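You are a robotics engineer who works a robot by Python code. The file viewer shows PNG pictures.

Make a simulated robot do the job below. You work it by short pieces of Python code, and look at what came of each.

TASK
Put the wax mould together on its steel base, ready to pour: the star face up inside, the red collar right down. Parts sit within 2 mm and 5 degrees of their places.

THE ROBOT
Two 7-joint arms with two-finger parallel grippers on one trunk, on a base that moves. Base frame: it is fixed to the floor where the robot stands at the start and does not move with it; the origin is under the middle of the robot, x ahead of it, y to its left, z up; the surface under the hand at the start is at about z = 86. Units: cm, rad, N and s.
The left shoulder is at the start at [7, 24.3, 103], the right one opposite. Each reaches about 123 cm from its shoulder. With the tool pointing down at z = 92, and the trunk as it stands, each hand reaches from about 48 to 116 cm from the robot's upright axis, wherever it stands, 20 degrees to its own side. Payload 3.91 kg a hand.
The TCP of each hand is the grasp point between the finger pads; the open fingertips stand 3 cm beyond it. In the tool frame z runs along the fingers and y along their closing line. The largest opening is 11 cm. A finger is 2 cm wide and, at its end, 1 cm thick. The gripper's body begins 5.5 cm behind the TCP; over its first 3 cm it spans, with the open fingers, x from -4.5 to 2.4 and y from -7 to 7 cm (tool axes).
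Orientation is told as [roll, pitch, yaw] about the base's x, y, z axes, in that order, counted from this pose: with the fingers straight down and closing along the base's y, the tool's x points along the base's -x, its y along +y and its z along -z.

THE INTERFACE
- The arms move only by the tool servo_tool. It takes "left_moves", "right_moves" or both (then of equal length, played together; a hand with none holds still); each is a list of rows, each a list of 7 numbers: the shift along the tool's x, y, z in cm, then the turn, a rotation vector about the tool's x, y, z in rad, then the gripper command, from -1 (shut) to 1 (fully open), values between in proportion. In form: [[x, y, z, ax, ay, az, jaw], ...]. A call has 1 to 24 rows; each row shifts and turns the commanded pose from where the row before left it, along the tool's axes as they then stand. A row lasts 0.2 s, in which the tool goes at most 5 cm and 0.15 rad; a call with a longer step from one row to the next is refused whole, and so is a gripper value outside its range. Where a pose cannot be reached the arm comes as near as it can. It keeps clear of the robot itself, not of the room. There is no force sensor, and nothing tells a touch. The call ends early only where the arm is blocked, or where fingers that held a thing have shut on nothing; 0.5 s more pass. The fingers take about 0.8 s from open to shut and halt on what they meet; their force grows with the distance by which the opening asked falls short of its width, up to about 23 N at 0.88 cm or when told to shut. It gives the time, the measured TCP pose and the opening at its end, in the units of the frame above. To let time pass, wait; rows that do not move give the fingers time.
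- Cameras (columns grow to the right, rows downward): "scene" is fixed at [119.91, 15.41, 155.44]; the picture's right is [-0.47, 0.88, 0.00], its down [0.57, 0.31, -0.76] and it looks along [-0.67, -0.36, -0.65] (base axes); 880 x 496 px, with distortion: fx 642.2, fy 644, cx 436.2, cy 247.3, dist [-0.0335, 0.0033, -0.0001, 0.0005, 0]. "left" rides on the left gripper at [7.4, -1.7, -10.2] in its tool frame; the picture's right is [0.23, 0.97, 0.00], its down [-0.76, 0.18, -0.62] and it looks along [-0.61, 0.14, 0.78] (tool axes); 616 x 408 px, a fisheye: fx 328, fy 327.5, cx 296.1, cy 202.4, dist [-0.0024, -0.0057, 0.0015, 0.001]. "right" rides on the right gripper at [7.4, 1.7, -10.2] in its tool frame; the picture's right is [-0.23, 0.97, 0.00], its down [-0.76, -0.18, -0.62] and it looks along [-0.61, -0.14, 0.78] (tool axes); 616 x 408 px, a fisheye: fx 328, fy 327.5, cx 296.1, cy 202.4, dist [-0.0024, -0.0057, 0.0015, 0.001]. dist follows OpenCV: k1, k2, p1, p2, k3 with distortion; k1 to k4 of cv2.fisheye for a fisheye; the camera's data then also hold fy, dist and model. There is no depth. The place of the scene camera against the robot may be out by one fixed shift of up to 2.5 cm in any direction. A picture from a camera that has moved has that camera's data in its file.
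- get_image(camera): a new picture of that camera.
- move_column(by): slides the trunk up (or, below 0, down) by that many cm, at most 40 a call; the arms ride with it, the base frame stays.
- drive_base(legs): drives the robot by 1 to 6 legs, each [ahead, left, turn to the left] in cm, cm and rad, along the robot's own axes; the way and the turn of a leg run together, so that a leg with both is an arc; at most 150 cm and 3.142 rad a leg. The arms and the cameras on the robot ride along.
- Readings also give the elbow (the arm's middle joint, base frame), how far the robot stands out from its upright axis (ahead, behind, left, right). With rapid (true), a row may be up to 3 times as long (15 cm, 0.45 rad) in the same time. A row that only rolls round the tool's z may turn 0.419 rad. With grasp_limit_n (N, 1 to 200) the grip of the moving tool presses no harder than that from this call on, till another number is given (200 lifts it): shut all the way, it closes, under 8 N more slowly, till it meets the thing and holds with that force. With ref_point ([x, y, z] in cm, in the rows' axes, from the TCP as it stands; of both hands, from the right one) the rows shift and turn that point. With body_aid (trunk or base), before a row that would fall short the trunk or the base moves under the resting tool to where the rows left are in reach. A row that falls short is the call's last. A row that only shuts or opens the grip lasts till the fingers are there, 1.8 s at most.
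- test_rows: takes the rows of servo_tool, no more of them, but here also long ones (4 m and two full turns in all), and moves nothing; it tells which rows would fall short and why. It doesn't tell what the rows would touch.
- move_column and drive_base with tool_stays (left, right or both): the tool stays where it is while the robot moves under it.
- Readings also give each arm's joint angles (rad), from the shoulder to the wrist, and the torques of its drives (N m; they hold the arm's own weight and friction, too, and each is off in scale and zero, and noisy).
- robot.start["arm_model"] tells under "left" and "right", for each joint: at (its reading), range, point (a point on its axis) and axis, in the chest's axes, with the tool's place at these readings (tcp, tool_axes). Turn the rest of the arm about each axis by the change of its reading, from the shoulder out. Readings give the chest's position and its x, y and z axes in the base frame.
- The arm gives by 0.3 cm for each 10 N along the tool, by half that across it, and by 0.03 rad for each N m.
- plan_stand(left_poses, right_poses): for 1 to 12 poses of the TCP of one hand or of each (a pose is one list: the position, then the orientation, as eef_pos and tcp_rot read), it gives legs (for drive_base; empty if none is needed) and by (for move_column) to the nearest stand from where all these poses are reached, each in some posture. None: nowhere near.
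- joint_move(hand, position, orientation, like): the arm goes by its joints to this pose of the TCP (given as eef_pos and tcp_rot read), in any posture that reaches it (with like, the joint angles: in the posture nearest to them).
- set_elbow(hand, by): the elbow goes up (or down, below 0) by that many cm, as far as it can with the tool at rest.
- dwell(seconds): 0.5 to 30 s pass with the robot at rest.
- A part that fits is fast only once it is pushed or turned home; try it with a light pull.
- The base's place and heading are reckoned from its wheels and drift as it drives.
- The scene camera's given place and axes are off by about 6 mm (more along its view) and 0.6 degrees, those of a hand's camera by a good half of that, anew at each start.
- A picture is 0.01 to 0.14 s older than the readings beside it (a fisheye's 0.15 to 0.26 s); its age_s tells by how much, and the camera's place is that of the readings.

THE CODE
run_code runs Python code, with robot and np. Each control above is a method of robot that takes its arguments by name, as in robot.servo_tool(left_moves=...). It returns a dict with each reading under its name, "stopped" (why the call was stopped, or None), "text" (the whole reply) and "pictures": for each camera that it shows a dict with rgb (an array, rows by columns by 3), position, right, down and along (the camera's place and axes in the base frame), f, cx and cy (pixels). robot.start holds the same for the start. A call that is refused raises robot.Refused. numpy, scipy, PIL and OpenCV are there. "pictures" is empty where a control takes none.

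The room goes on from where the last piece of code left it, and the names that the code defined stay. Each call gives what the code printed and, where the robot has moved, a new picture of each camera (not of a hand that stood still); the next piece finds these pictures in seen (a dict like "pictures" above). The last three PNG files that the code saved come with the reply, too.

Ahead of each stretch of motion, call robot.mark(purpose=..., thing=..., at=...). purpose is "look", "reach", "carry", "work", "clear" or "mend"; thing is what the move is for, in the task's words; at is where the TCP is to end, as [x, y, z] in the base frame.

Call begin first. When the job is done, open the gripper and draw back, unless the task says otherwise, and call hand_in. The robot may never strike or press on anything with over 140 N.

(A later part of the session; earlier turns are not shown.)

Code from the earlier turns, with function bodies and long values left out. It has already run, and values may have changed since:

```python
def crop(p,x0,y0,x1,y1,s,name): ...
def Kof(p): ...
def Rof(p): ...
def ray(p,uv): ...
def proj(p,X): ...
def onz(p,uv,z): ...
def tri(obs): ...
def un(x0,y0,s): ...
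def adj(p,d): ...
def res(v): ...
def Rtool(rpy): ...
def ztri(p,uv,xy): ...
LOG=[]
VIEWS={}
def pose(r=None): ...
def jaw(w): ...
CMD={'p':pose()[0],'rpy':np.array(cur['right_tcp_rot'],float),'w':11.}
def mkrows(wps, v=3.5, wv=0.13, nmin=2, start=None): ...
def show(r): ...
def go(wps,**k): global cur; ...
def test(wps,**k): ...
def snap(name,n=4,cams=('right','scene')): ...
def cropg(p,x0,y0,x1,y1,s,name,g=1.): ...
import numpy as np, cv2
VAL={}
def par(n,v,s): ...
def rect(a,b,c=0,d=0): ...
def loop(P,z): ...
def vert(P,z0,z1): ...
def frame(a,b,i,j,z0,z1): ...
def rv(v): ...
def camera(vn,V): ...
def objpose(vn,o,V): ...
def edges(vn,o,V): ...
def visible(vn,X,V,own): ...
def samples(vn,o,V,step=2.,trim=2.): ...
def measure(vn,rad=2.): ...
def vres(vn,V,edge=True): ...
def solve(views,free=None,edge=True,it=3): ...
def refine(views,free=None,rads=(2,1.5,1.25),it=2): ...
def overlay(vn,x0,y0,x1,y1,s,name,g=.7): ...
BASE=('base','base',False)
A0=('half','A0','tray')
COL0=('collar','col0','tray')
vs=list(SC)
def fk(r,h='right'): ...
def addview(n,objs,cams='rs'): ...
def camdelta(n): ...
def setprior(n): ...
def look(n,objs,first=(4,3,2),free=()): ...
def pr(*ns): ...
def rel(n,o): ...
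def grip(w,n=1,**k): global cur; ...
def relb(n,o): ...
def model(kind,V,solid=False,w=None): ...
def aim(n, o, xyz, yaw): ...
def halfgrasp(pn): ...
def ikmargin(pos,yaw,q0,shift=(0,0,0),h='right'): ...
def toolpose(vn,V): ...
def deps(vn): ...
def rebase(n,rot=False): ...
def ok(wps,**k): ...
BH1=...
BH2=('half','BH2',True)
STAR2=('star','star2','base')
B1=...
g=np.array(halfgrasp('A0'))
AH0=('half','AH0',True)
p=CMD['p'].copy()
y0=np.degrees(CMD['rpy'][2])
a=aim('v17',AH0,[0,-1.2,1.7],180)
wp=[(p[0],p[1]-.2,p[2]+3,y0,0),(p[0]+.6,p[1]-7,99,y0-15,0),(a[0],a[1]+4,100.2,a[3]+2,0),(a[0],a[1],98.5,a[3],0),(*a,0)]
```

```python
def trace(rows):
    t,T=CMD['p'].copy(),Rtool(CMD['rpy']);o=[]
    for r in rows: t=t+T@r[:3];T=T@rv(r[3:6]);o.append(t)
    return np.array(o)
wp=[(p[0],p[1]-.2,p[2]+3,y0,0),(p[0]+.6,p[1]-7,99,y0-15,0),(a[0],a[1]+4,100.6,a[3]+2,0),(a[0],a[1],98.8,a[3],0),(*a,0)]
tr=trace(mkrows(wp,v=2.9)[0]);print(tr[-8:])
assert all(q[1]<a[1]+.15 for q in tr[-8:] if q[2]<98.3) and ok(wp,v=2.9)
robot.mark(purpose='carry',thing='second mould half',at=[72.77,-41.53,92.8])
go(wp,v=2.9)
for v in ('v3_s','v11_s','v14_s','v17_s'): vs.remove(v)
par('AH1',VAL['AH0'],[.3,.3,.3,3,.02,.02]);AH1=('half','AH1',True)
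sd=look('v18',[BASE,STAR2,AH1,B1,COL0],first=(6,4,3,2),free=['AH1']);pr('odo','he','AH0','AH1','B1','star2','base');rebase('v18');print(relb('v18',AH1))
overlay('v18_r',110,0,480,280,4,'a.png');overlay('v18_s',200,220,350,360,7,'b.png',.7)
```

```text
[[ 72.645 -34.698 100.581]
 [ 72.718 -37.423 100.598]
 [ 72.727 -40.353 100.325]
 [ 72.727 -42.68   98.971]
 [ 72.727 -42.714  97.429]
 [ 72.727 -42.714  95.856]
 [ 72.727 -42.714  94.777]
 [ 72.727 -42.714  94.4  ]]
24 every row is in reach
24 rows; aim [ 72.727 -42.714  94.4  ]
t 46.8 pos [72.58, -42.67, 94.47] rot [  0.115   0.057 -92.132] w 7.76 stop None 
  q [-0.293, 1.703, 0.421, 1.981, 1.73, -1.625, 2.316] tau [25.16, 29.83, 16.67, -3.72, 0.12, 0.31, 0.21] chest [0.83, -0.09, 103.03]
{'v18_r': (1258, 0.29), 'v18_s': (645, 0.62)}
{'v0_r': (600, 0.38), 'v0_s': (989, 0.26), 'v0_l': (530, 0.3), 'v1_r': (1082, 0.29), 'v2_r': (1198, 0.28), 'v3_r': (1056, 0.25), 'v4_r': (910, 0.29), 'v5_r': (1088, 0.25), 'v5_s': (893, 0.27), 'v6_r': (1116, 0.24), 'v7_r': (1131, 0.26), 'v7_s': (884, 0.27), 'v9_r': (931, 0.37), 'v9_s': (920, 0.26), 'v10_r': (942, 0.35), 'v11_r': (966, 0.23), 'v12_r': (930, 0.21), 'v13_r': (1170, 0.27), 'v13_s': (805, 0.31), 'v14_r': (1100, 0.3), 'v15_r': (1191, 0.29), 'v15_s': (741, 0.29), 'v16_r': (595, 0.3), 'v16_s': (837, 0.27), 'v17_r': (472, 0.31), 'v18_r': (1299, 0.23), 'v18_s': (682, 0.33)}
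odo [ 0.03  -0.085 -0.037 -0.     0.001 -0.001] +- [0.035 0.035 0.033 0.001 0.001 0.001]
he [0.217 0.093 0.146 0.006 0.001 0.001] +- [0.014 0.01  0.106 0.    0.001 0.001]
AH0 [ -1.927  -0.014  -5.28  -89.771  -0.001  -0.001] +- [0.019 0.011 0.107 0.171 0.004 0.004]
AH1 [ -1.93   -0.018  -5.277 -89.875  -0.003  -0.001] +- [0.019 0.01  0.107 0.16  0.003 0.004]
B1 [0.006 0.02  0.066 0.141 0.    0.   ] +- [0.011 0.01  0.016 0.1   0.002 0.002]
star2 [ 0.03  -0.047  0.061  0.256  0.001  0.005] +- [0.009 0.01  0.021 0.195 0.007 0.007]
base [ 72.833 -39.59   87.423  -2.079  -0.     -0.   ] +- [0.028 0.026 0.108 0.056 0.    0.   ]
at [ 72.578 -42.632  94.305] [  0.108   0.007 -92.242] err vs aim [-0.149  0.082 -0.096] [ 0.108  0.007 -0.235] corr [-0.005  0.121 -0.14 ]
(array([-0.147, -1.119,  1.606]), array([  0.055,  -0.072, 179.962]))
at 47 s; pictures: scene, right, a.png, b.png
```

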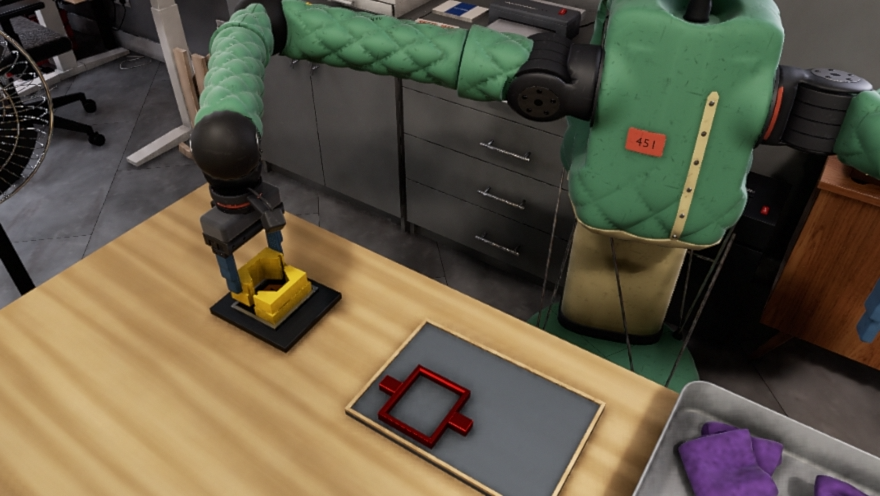

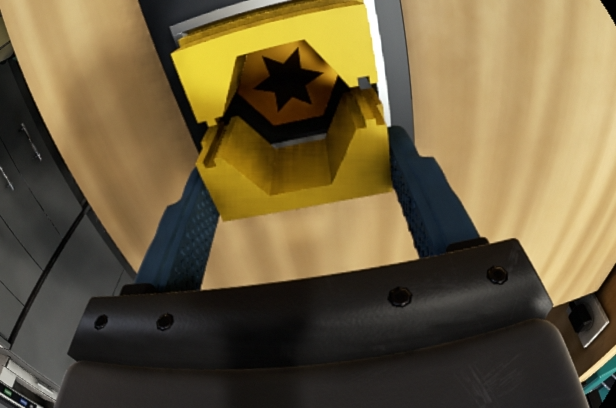

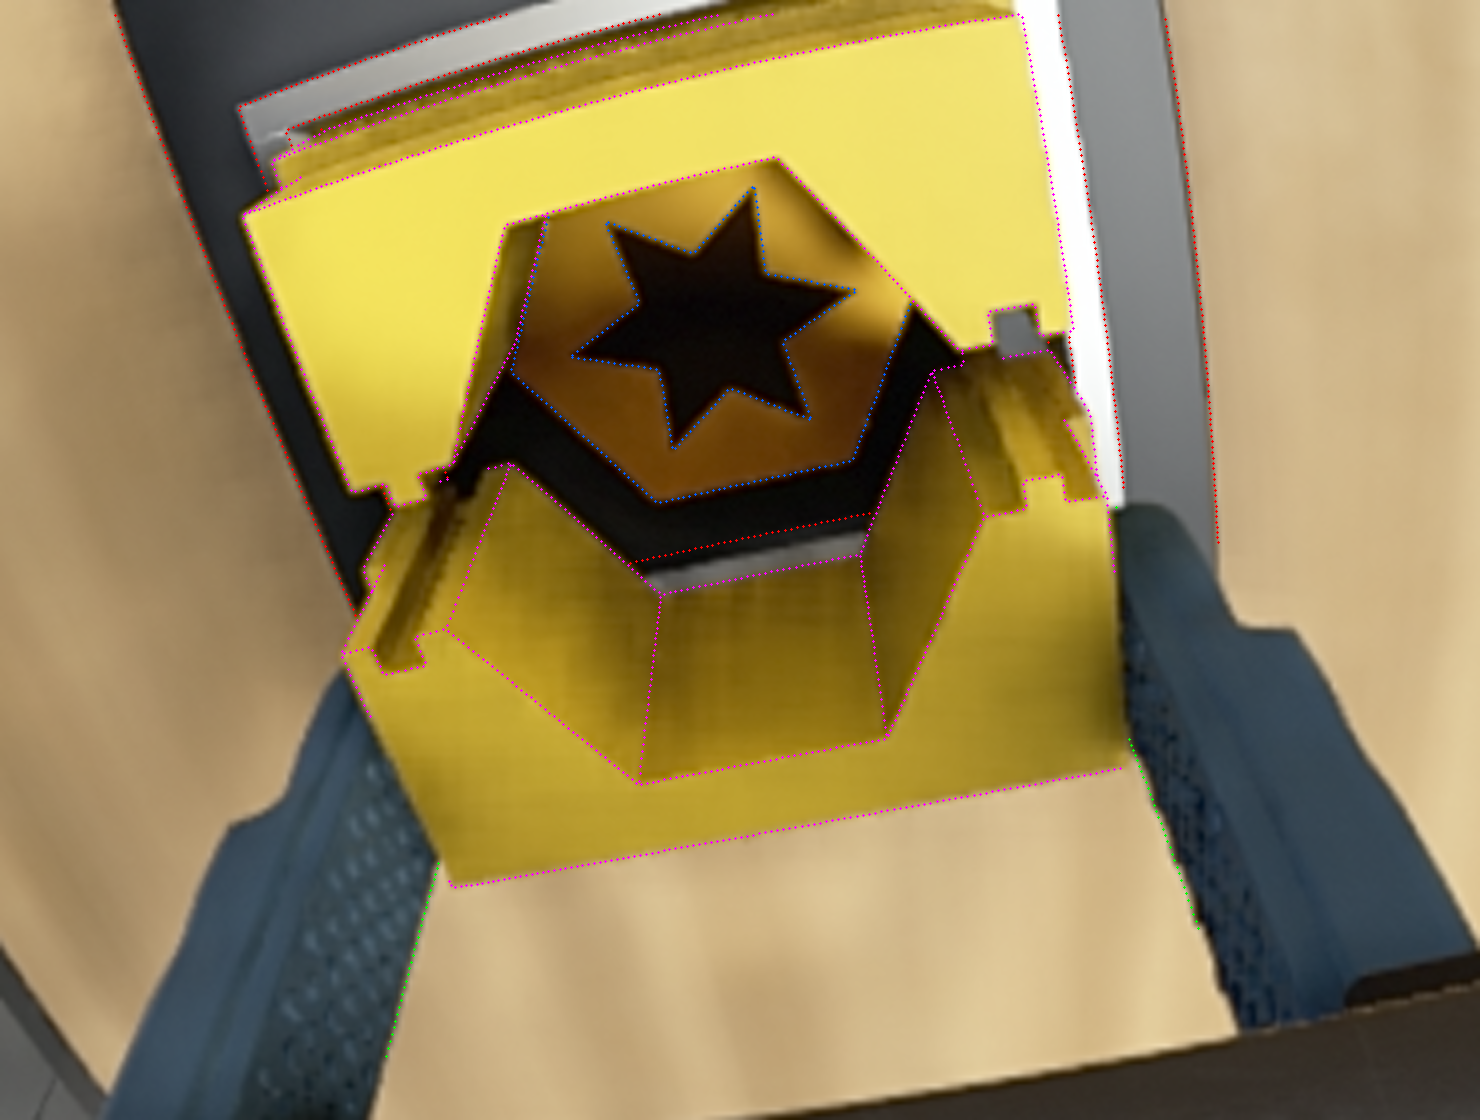

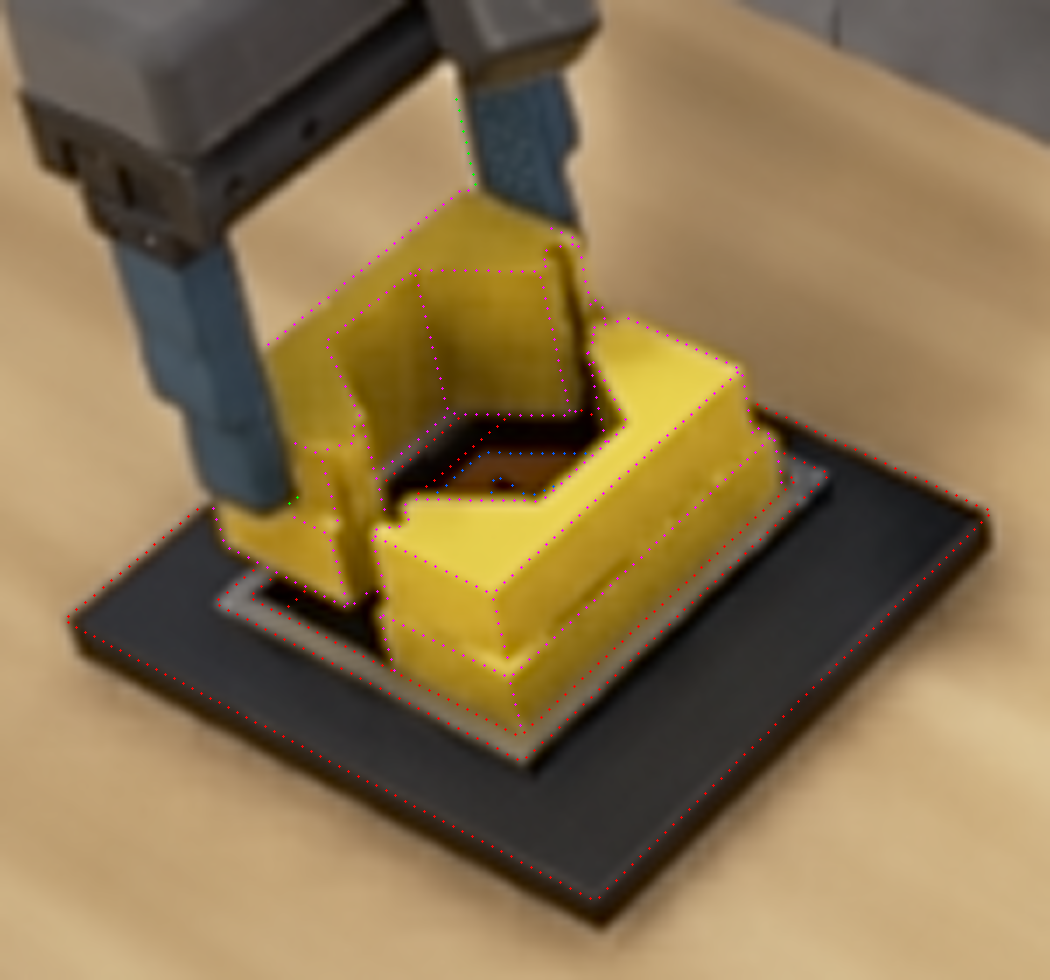

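```python
go([(*aim('v18',AH1,[-.06,-.47,1.3],180.1),0)],v=.25)
sd=look('v19',[BASE,STAR2,AH1,B1,COL0],first=(5,3,2));pr('AH1','B1','star2');rebase('v19');print(relb('v19',AH1))
overlay('v19_r',160,0,420,230,5,'a.png')
```

```text
4 rows; aim [ 72.693 -41.987  93.999]
t 47.8 pos [72.73, -42.04, 94.08] rot [  0.115   0.057 -92.132] w 7.76 stop None 
  q [-0.304, 1.717, 0.419, 1.984, 1.735, -1.607, 2.325] tau [24.97, 29.06, 16.61, -3.66, 0.06, 0.33, 0.24] chest [0.83, -0.09, 103.02]
{'v19_r': (1287, 0.25), 'v19_s': (635, 0.61)}
{'v0_r': (598, 0.37), 'v0_s': (988, 0.26), 'v0_l': (530, 0.3), 'v1_r': (1083, 0.29), 'v2_r': (1198, 0.28), 'v3_r': (1059, 0.25), 'v4_r': (911, 0.29), 'v5_r': (1089, 0.25), 'v5_s': (895, 0.28), 'v6_r': (1117, 0.24), 'v7_r': (1131, 0.26), 'v7_s': (884, 0.27), 'v9_r': (931, 0.37), 'v9_s': (921, 0.26), 'v10_r': (942, 0.35), 'v11_r': (966, 0.23), 'v12_r': (930, 0.21), 'v13_r': (1166, 0.26), 'v13_s': (808, 0.31), 'v14_r': (1099, 0.29), 'v15_r': (1191, 0.3), 'v15_s': (739, 0.29), 'v16_r': (595, 0.3), 'v16_s': (837, 0.28), 'v17_r': (471, 0.3), 'v18_r': (1300, 0.22), 'v18_s': (683, 0.33), 'v19_r': (1305, 0.22), 'v19_s': (676, 0.32)}
AH1 [ -1.935  -0.018  -5.276 -89.887  -0.003  -0.001] +- [0.016 0.008 0.107 0.122 0.002 0.003]
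B1 [0.005 0.023 0.064 0.173 0.    0.001] +- [0.009 0.008 0.015 0.07  0.002 0.002]
star2 [ 0.03  -0.042  0.055  0.236  0.002  0.004] +- [0.008 0.009 0.02  0.171 0.007 0.007]
at [ 72.64  -42.02   94.176] [  0.084   0.023 -92.237] err vs aim [-0.054 -0.033  0.176] [ 0.084  0.023 -0.369] corr [-0.092  0.092  0.109]
(array([-0.107, -0.497,  1.482]), array([  0.029,  -0.11 , 179.96 ]))
at 48 s; pictures: scene, right, a.png
```

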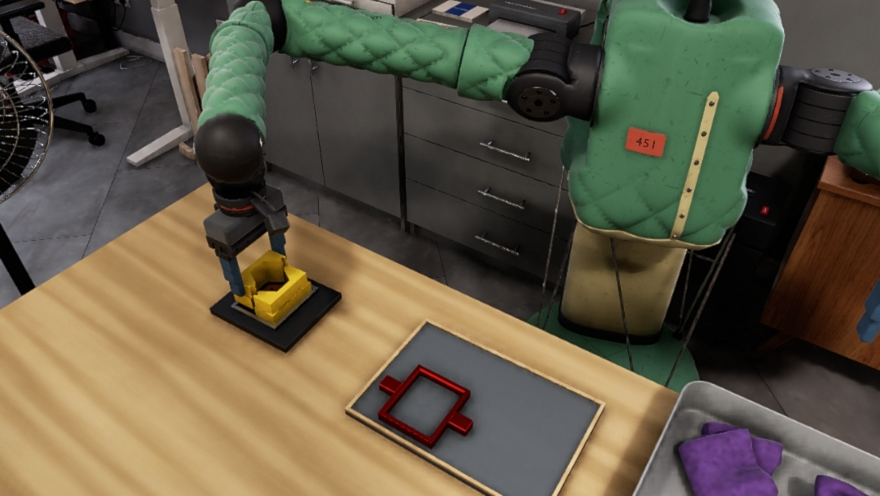

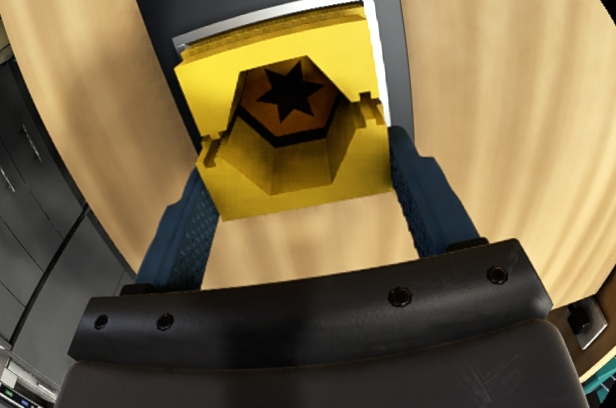

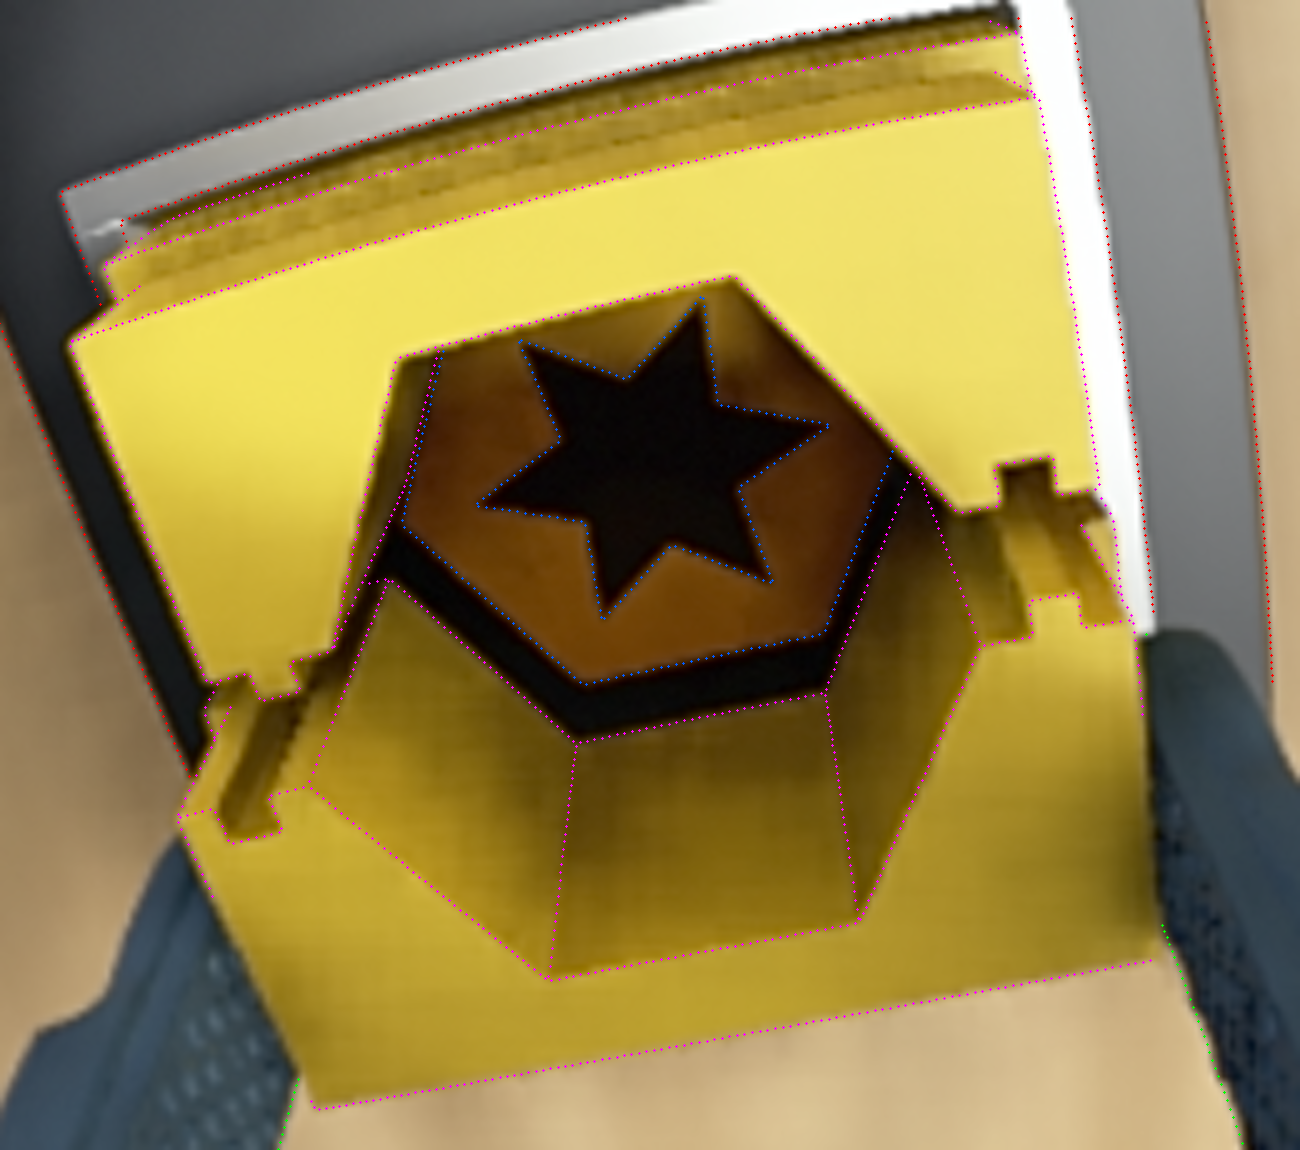

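```python
go([(*aim('v19',AH1,[.005,-.35,1.35],180.05),0)],v=.1)
sd=look('v20',[BASE,STAR2,AH1,B1,COL0],first=(5,3,2));pr('AH1','B1','star2');rebase('v20');print(relb('v20',AH1))
overlay('v20_r',160,0,420,230,5,'a.png')
```

```text
3 rows; aim [ 72.76  -41.878  94.044]
t 48.8 pos [72.76, -41.88, 94.17] rot [  0.229   0.    -92.189] w 7.76 stop None 
  q [-0.311, 1.724, 0.417, 1.983, 1.738, -1.599, 2.327] tau [25.02, 29.45, 16.29, -4.23, 0.25, 0.37, 0.12] chest [0.83, -0.09, 103.02]
{'v20_r': (1277, 0.27), 'v20_s': (640, 0.62)}
{'v0_r': (597, 0.37), 'v0_s': (988, 0.26), 'v0_l': (530, 0.3), 'v1_r': (1080, 0.29), 'v2_r': (1198, 0.28), 'v3_r': (1059, 0.25), 'v4_r': (912, 0.3), 'v5_r': (1090, 0.26), 'v5_s': (895, 0.28), 'v6_r': (1119, 0.24), 'v7_r': (1132, 0.26), 'v7_s': (884, 0.26), 'v9_r': (930, 0.36), 'v9_s': (921, 0.26), 'v10_r': (943, 0.35), 'v11_r': (966, 0.23), 'v12_r': (929, 0.21), 'v13_r': (1166, 0.26), 'v13_s': (805, 0.32), 'v14_r': (1099, 0.29), 'v15_r': (1192, 0.3), 'v15_s': (742, 0.29), 'v16_r': (595, 0.3), 'v16_s': (838, 0.28), 'v17_r': (471, 0.3), 'v18_r': (1303, 0.22), 'v18_s': (683, 0.33), 'v19_r': (1298, 0.22), 'v19_s': (676, 0.32), 'v20_r': (1269, 0.21), 'v20_s': (672, 0.3)}
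AH1 [ -1.938  -0.018  -5.276 -89.887  -0.003  -0.001] +- [0.015 0.007 0.106 0.105 0.002 0.002]
B1 [0.006 0.026 0.065 0.178 0.001 0.001] +- [0.008 0.008 0.014 0.058 0.001 0.002]
star2 [ 0.031 -0.04   0.051  0.234  0.004  0.003] +- [0.008 0.008 0.019 0.158 0.006 0.006]
at [ 72.714 -41.819  94.069] [  0.183  -0.004 -92.192] err vs aim [-0.046  0.059  0.025] [ 0.183 -0.004 -0.413] corr [-0.043  0.125 -0.085]
(array([-0.033, -0.289,  1.373]), array([   0.068,   -0.018, -179.996]))
at 49 s; pictures: scene, a.png
```

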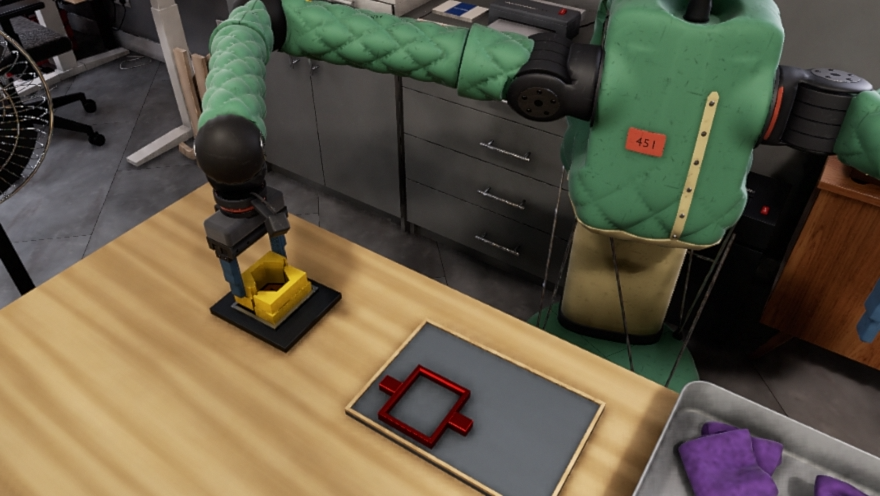

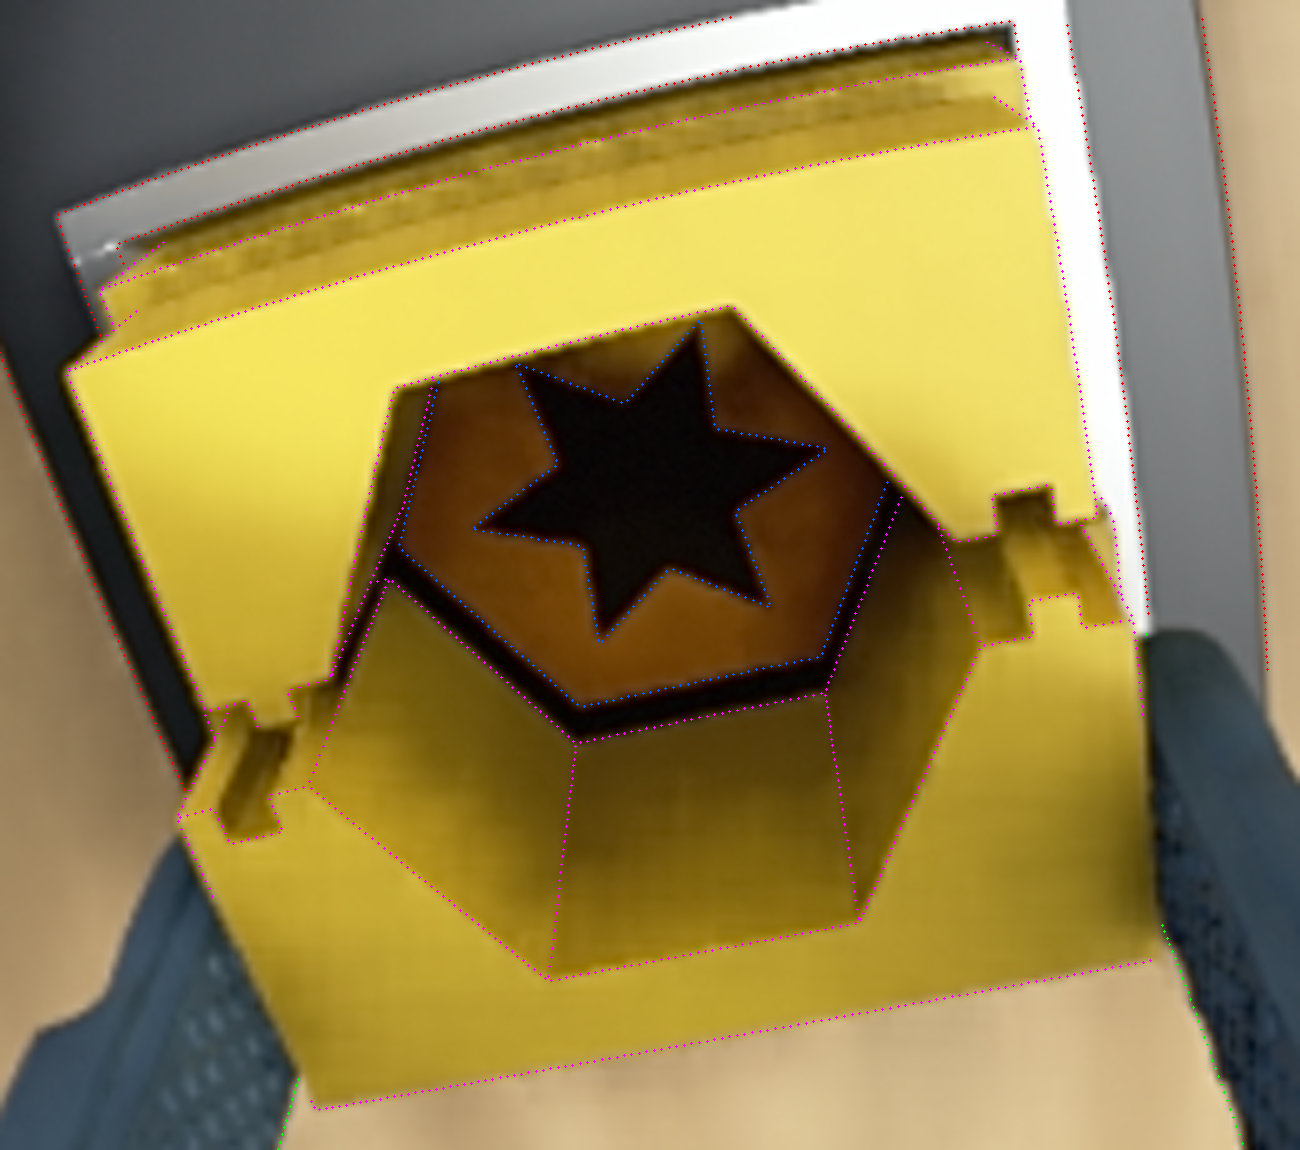

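```python
for v in ('v19_s','v20_s'): vs.remove(v)
yw=relb('v20',AH1)[1][2]
go([(*aim('v20',AH1,[.015,-.285,1.34],yw),0),(*aim('v20',AH1,[.015,-.1,1.2],yw),0),(*aim('v20',AH1,[.015,-.085,.95],yw),0)],v=.13)
par('AH2',VAL['AH1'],[.3,.3,.3,3,.03,.03]);AH2=('half','AH2',True)
par('B2',VAL['B1'],[.3,.3,.1,3,.03,.03]);B2=('half','B2','base')
sd=look('v21',[BASE,STAR2,AH2,B2,COL0],first=(5,3,2),free=['AH2','B2']);pr('AH2','B2','star2');rebase('v21');print(relb('v21',AH2))
overlay('v21_r',160,0,420,230,5,'a.png')
```

```text
6 rows; aim [ 72.769 -41.616  93.646]
t 50.1 pos [72.84, -41.67, 93.47] rot [  0.057  -0.057 -92.074] w 7.76 stop None 
  q [-0.323, 1.733, 0.414, 1.981, 1.742, -1.583, 2.325] tau [26.18, 28.74, 16.83, -4.69, -0.7, 1.23, 0.25] chest [0.81, -0.1, 103.02]
{'v21_r': (1161, 0.28), 'v21_s': (620, 0.66)}
{'v0_r': (599, 0.37), 'v0_s': (988, 0.26), 'v0_l': (530, 0.3), 'v1_r': (1082, 0.29), 'v2_r': (1199, 0.28), 'v3_r': (1060, 0.25), 'v4_r': (911, 0.3), 'v5_r': (1094, 0.26), 'v5_s': (895, 0.28), 'v6_r': (1125, 0.25), 'v7_r': (1131, 0.26), 'v7_s': (884, 0.27), 'v9_r': (933, 0.37), 'v9_s': (922, 0.26), 'v10_r': (945, 0.35), 'v11_r': (966, 0.23), 'v12_r': (929, 0.21), 'v13_r': (1165, 0.26), 'v13_s': (808, 0.31), 'v14_r': (1099, 0.29), 'v15_r': (1190, 0.3), 'v15_s': (741, 0.29), 'v16_r': (595, 0.3), 'v16_s': (837, 0.28), 'v17_r': (471, 0.29), 'v18_r': (1303, 0.22), 'v18_s': (682, 0.33), 'v19_r': (1297, 0.22), 'v20_r': (1270, 0.21), 'v21_r': (1165, 0.23), 'v21_s': (651, 0.34)}
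AH2 [ -1.923  -0.016  -5.267 -89.883  -0.003  -0.007] +- [0.027 0.017 0.102 0.223 0.006 0.006]
B2 [0.039 0.033 0.044 0.384 0.003 0.005] +- [0.017 0.013 0.022 0.101 0.003 0.004]
star2 [ 0.03  -0.041  0.056  0.214  0.003  0.003] +- [0.008 0.008 0.019 0.152 0.006 0.006]
at [ 72.855 -41.662  93.525] [ -0.047  -0.006 -92.149] err vs aim [ 0.086 -0.046 -0.121] [-0.047 -0.006 -0.37 ] corr [0.02  0.065 0.061]
(array([ 0.083, -0.141,  0.842]), array([   0.382,   -0.243, -179.954]))
at 50 s; pictures: scene, right, a.png
```

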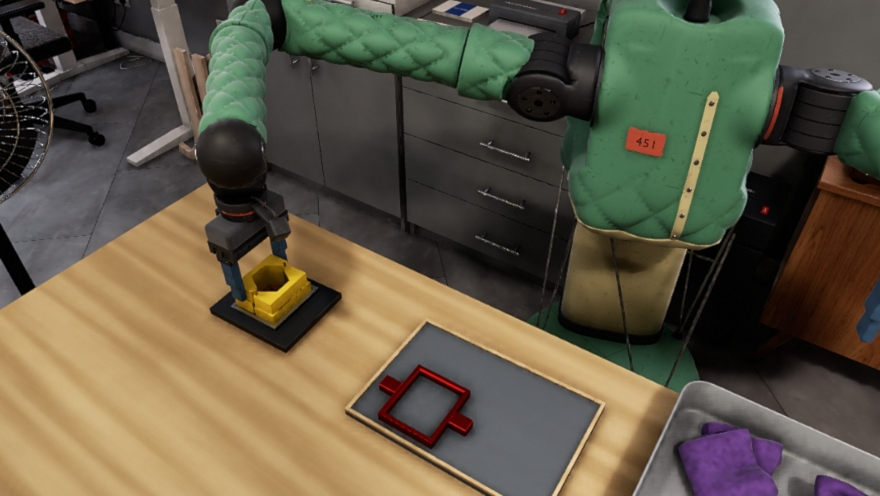

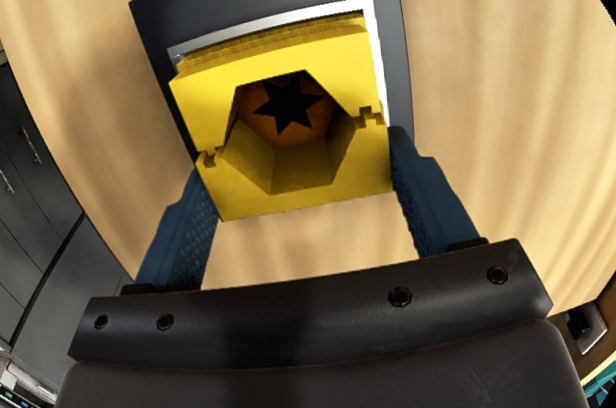

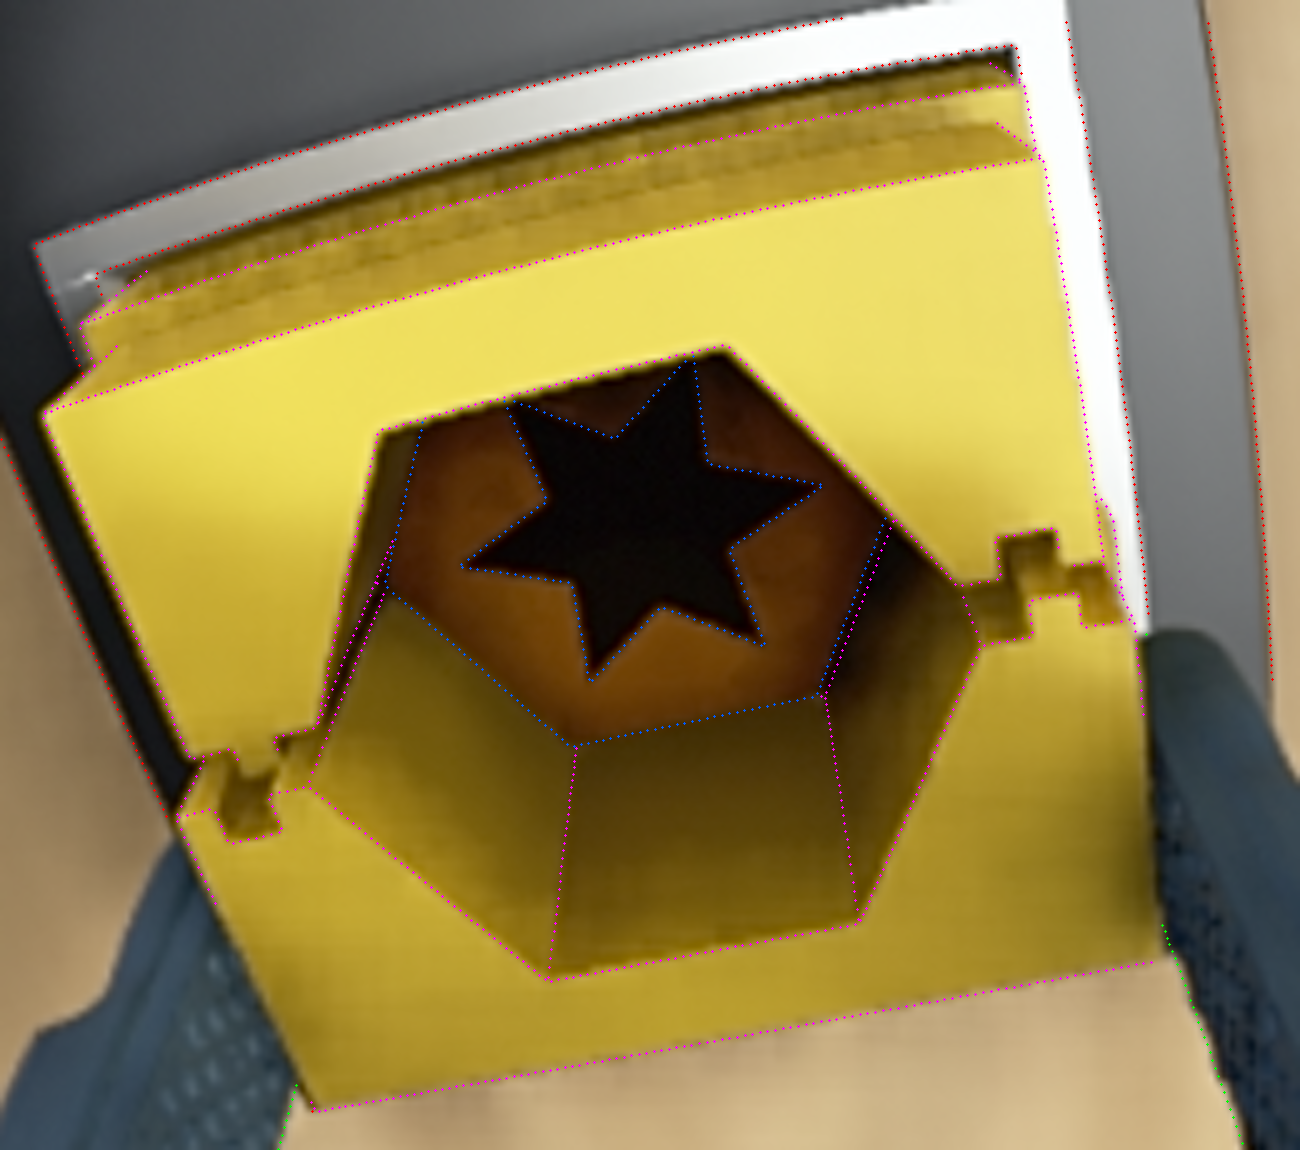

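```python
yw=relb('v21',AH2)[1][2]
go([(*aim('v21',AH2,[.03,-.04,.68],yw),0),(*aim('v21',AH2,[.025,-.01,-.1],yw),0)],v=.2)
par('AH3',VAL['AH1'],[.3,.3,.3,3,.03,.03]);AH3=('half','AH3',True)
par('B3',VAL['B1'],[.3,.3,.1,3,.03,.03]);B3=('half','B3','base')
par('star3',VAL['star2'],[.3,.3,.1,5,.02,.02]);STAR3=('star','star3','base')
sd=look('v22',[BASE,STAR3,AH3,B3,COL0],first=(5,3,2),free=['AH3','B3','star3']);pr('AH3','B3','star3');rebase('v22');print(relb('v22',AH3))
overlay('v22_r',160,0,420,230,5,'a.png');overlay('v22_s',200,220,350,360,7,'b.png',.9)
```

```text
7 rows; aim [ 72.802 -41.53   92.583]
t 51.8 pos [72.78, -41.55, 92.83] rot [ -0.057  -0.229 -92.189] w 7.76 stop None 
  q [-0.33, 1.735, 0.407, 1.986, 1.735, -1.571, 2.332] tau [22.66, 27.43, 14.32, -3.43, -0.2, 1.04, 0.07] chest [0.78, -0.06, 103.04]
{'v22_r': (1249, 0.27), 'v22_s': (592, 0.66)}
{'v0_r': (598, 0.37), 'v0_s': (989, 0.27), 'v0_l': (530, 0.3), 'v1_r': (1082, 0.29), 'v2_r': (1200, 0.29), 'v3_r': (1061, 0.25), 'v4_r': (914, 0.3), 'v5_r': (1098, 0.27), 'v5_s': (896, 0.28), 'v6_r': (1128, 0.25), 'v7_r': (1132, 0.26), 'v7_s': (885, 0.27), 'v9_r': (933, 0.37), 'v9_s': (920, 0.26), 'v10_r': (947, 0.35), 'v11_r': (966, 0.23), 'v12_r': (928, 0.21), 'v13_r': (1165, 0.26), 'v13_s': (807, 0.32), 'v14_r': (1097, 0.29), 'v15_r': (1190, 0.3), 'v15_s': (741, 0.29), 'v16_r': (599, 0.3), 'v16_s': (837, 0.27), 'v17_r': (472, 0.29), 'v18_r': (1303, 0.22), 'v18_s': (682, 0.33), 'v19_r': (1299, 0.22), 'v20_r': (1272, 0.21), 'v21_r': (1166, 0.23), 'v21_s': (650, 0.34), 'v22_r': (1241, 0.22), 'v22_s': (631, 0.3)}
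AH3 [ -1.974  -0.016  -5.258 -89.946  -0.003   0.004] +- [0.035 0.03  0.099 0.379 0.009 0.007]
B3 [ 0.027  0.062  0.059 -0.031  0.003  0.004] +- [0.016 0.014 0.02  0.1   0.003 0.004]
star3 [ 0.029  0.001  0.054 -0.06   0.002  0.001] +- [0.028 0.045 0.086 0.742 0.019 0.019]
at [ 72.81  -41.474  92.766] [ -0.085  -0.22  -92.278] err vs aim [0.009 0.055 0.182] [-0.085 -0.22  -0.499] corr [ 0.032  0.121 -0.058]
(array([0.038, 0.079, 0.084]), array([ -0.017,  -0.255, 179.86 ]))
at 52 s; pictures: scene, right, a.png, b.png
```

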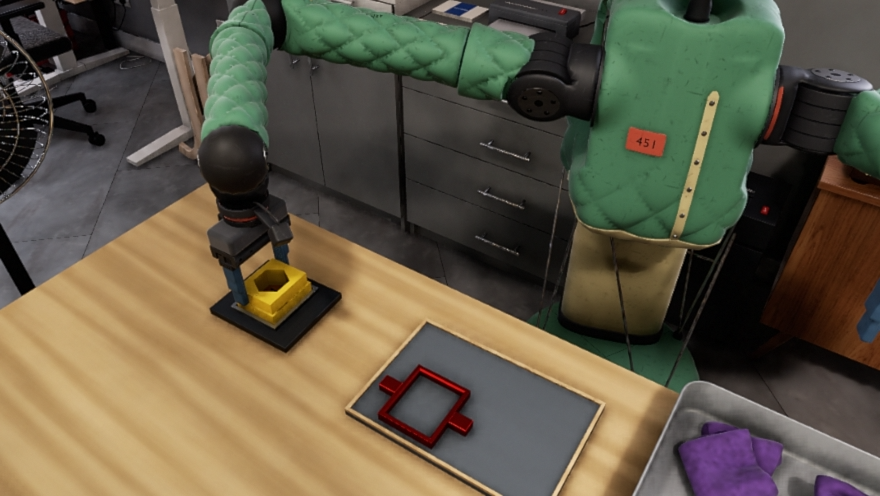

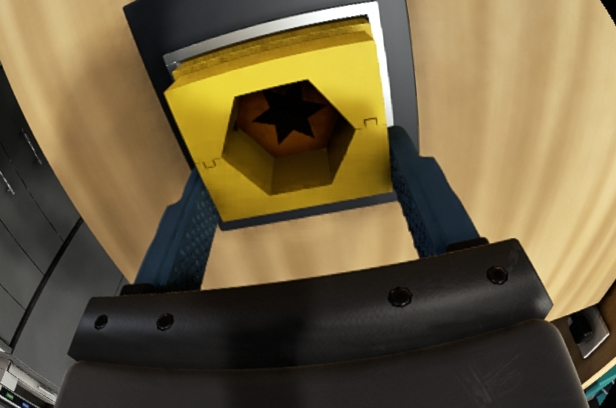

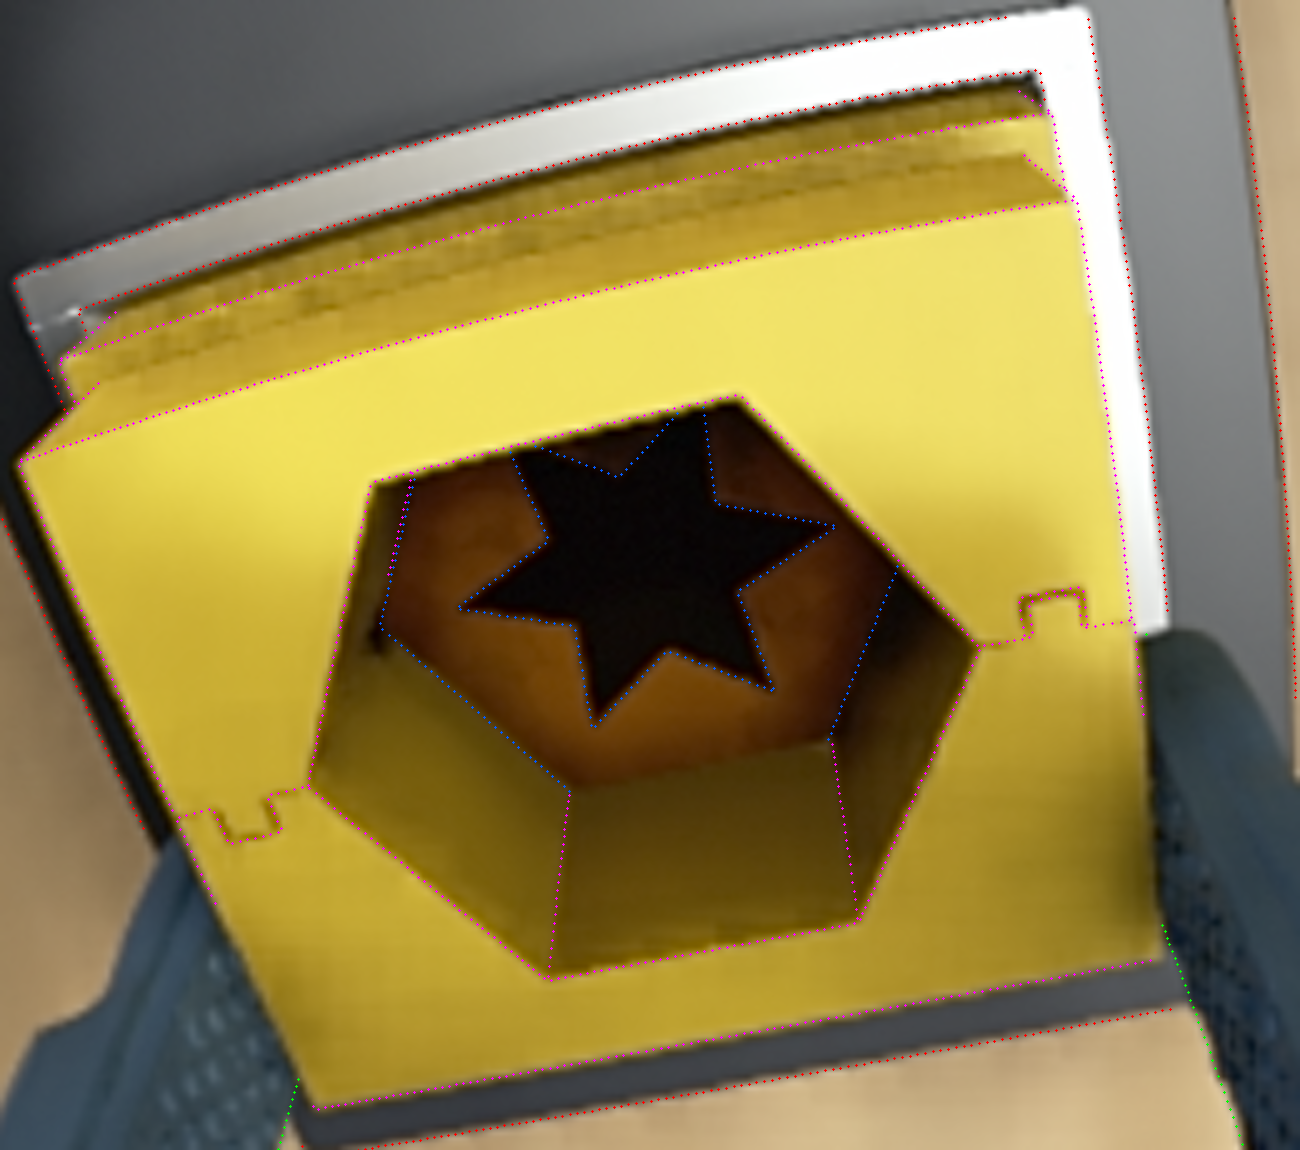

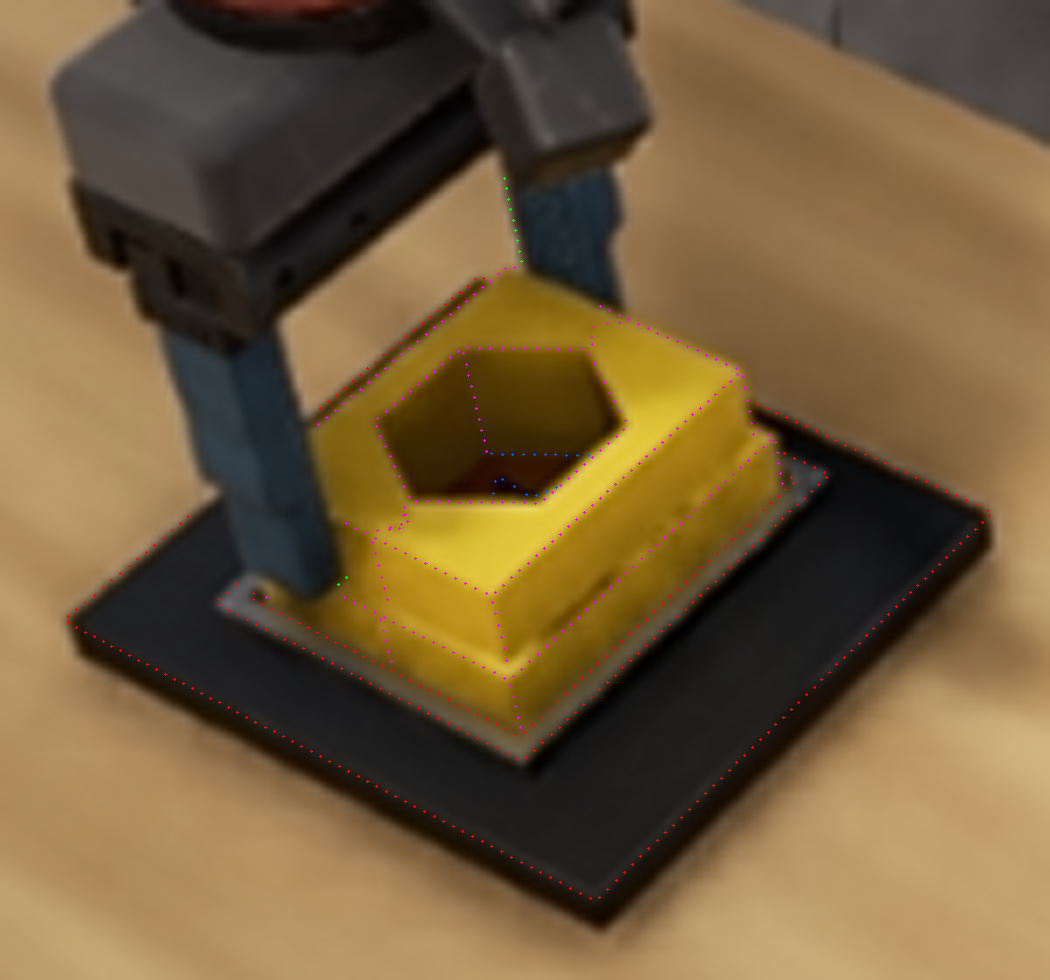

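```python
pr('col0','d_collar','ztray','d_half')
cropg(VIEWS['v9_r'],110,20,280,200,6,'a.png',.8);cropg(VIEWS['v1_r'],500,15,616,150,8,'b.png',.8);cropg(VIEWS['v22_s'],335,355,485,490,8,'c.png',.8)
```

```text
col0 [ 78.324 -10.439  -0.002  -3.629   0.     -0.   ] +- [0.03  0.028 0.003 0.058 0.    0.   ]
d_collar [4.636 4.04  4.133 3.529 1.414 0.847 6.564] +- [0.006 0.005 0.005 0.005 0.009 0.004 0.01 ]
ztray [86.953] +- [0.098]
d_half [3.892 3.293 0.3   2.697 4.192 2.176 3.296 0.191 0.3   0.246 0.357] +- [0.004 0.004 0.002 0.004 0.009 0.01  0.006 0.007 0.009 0.006 0.006]
at 52 s; pictures: a.png, b.png, c.png
```

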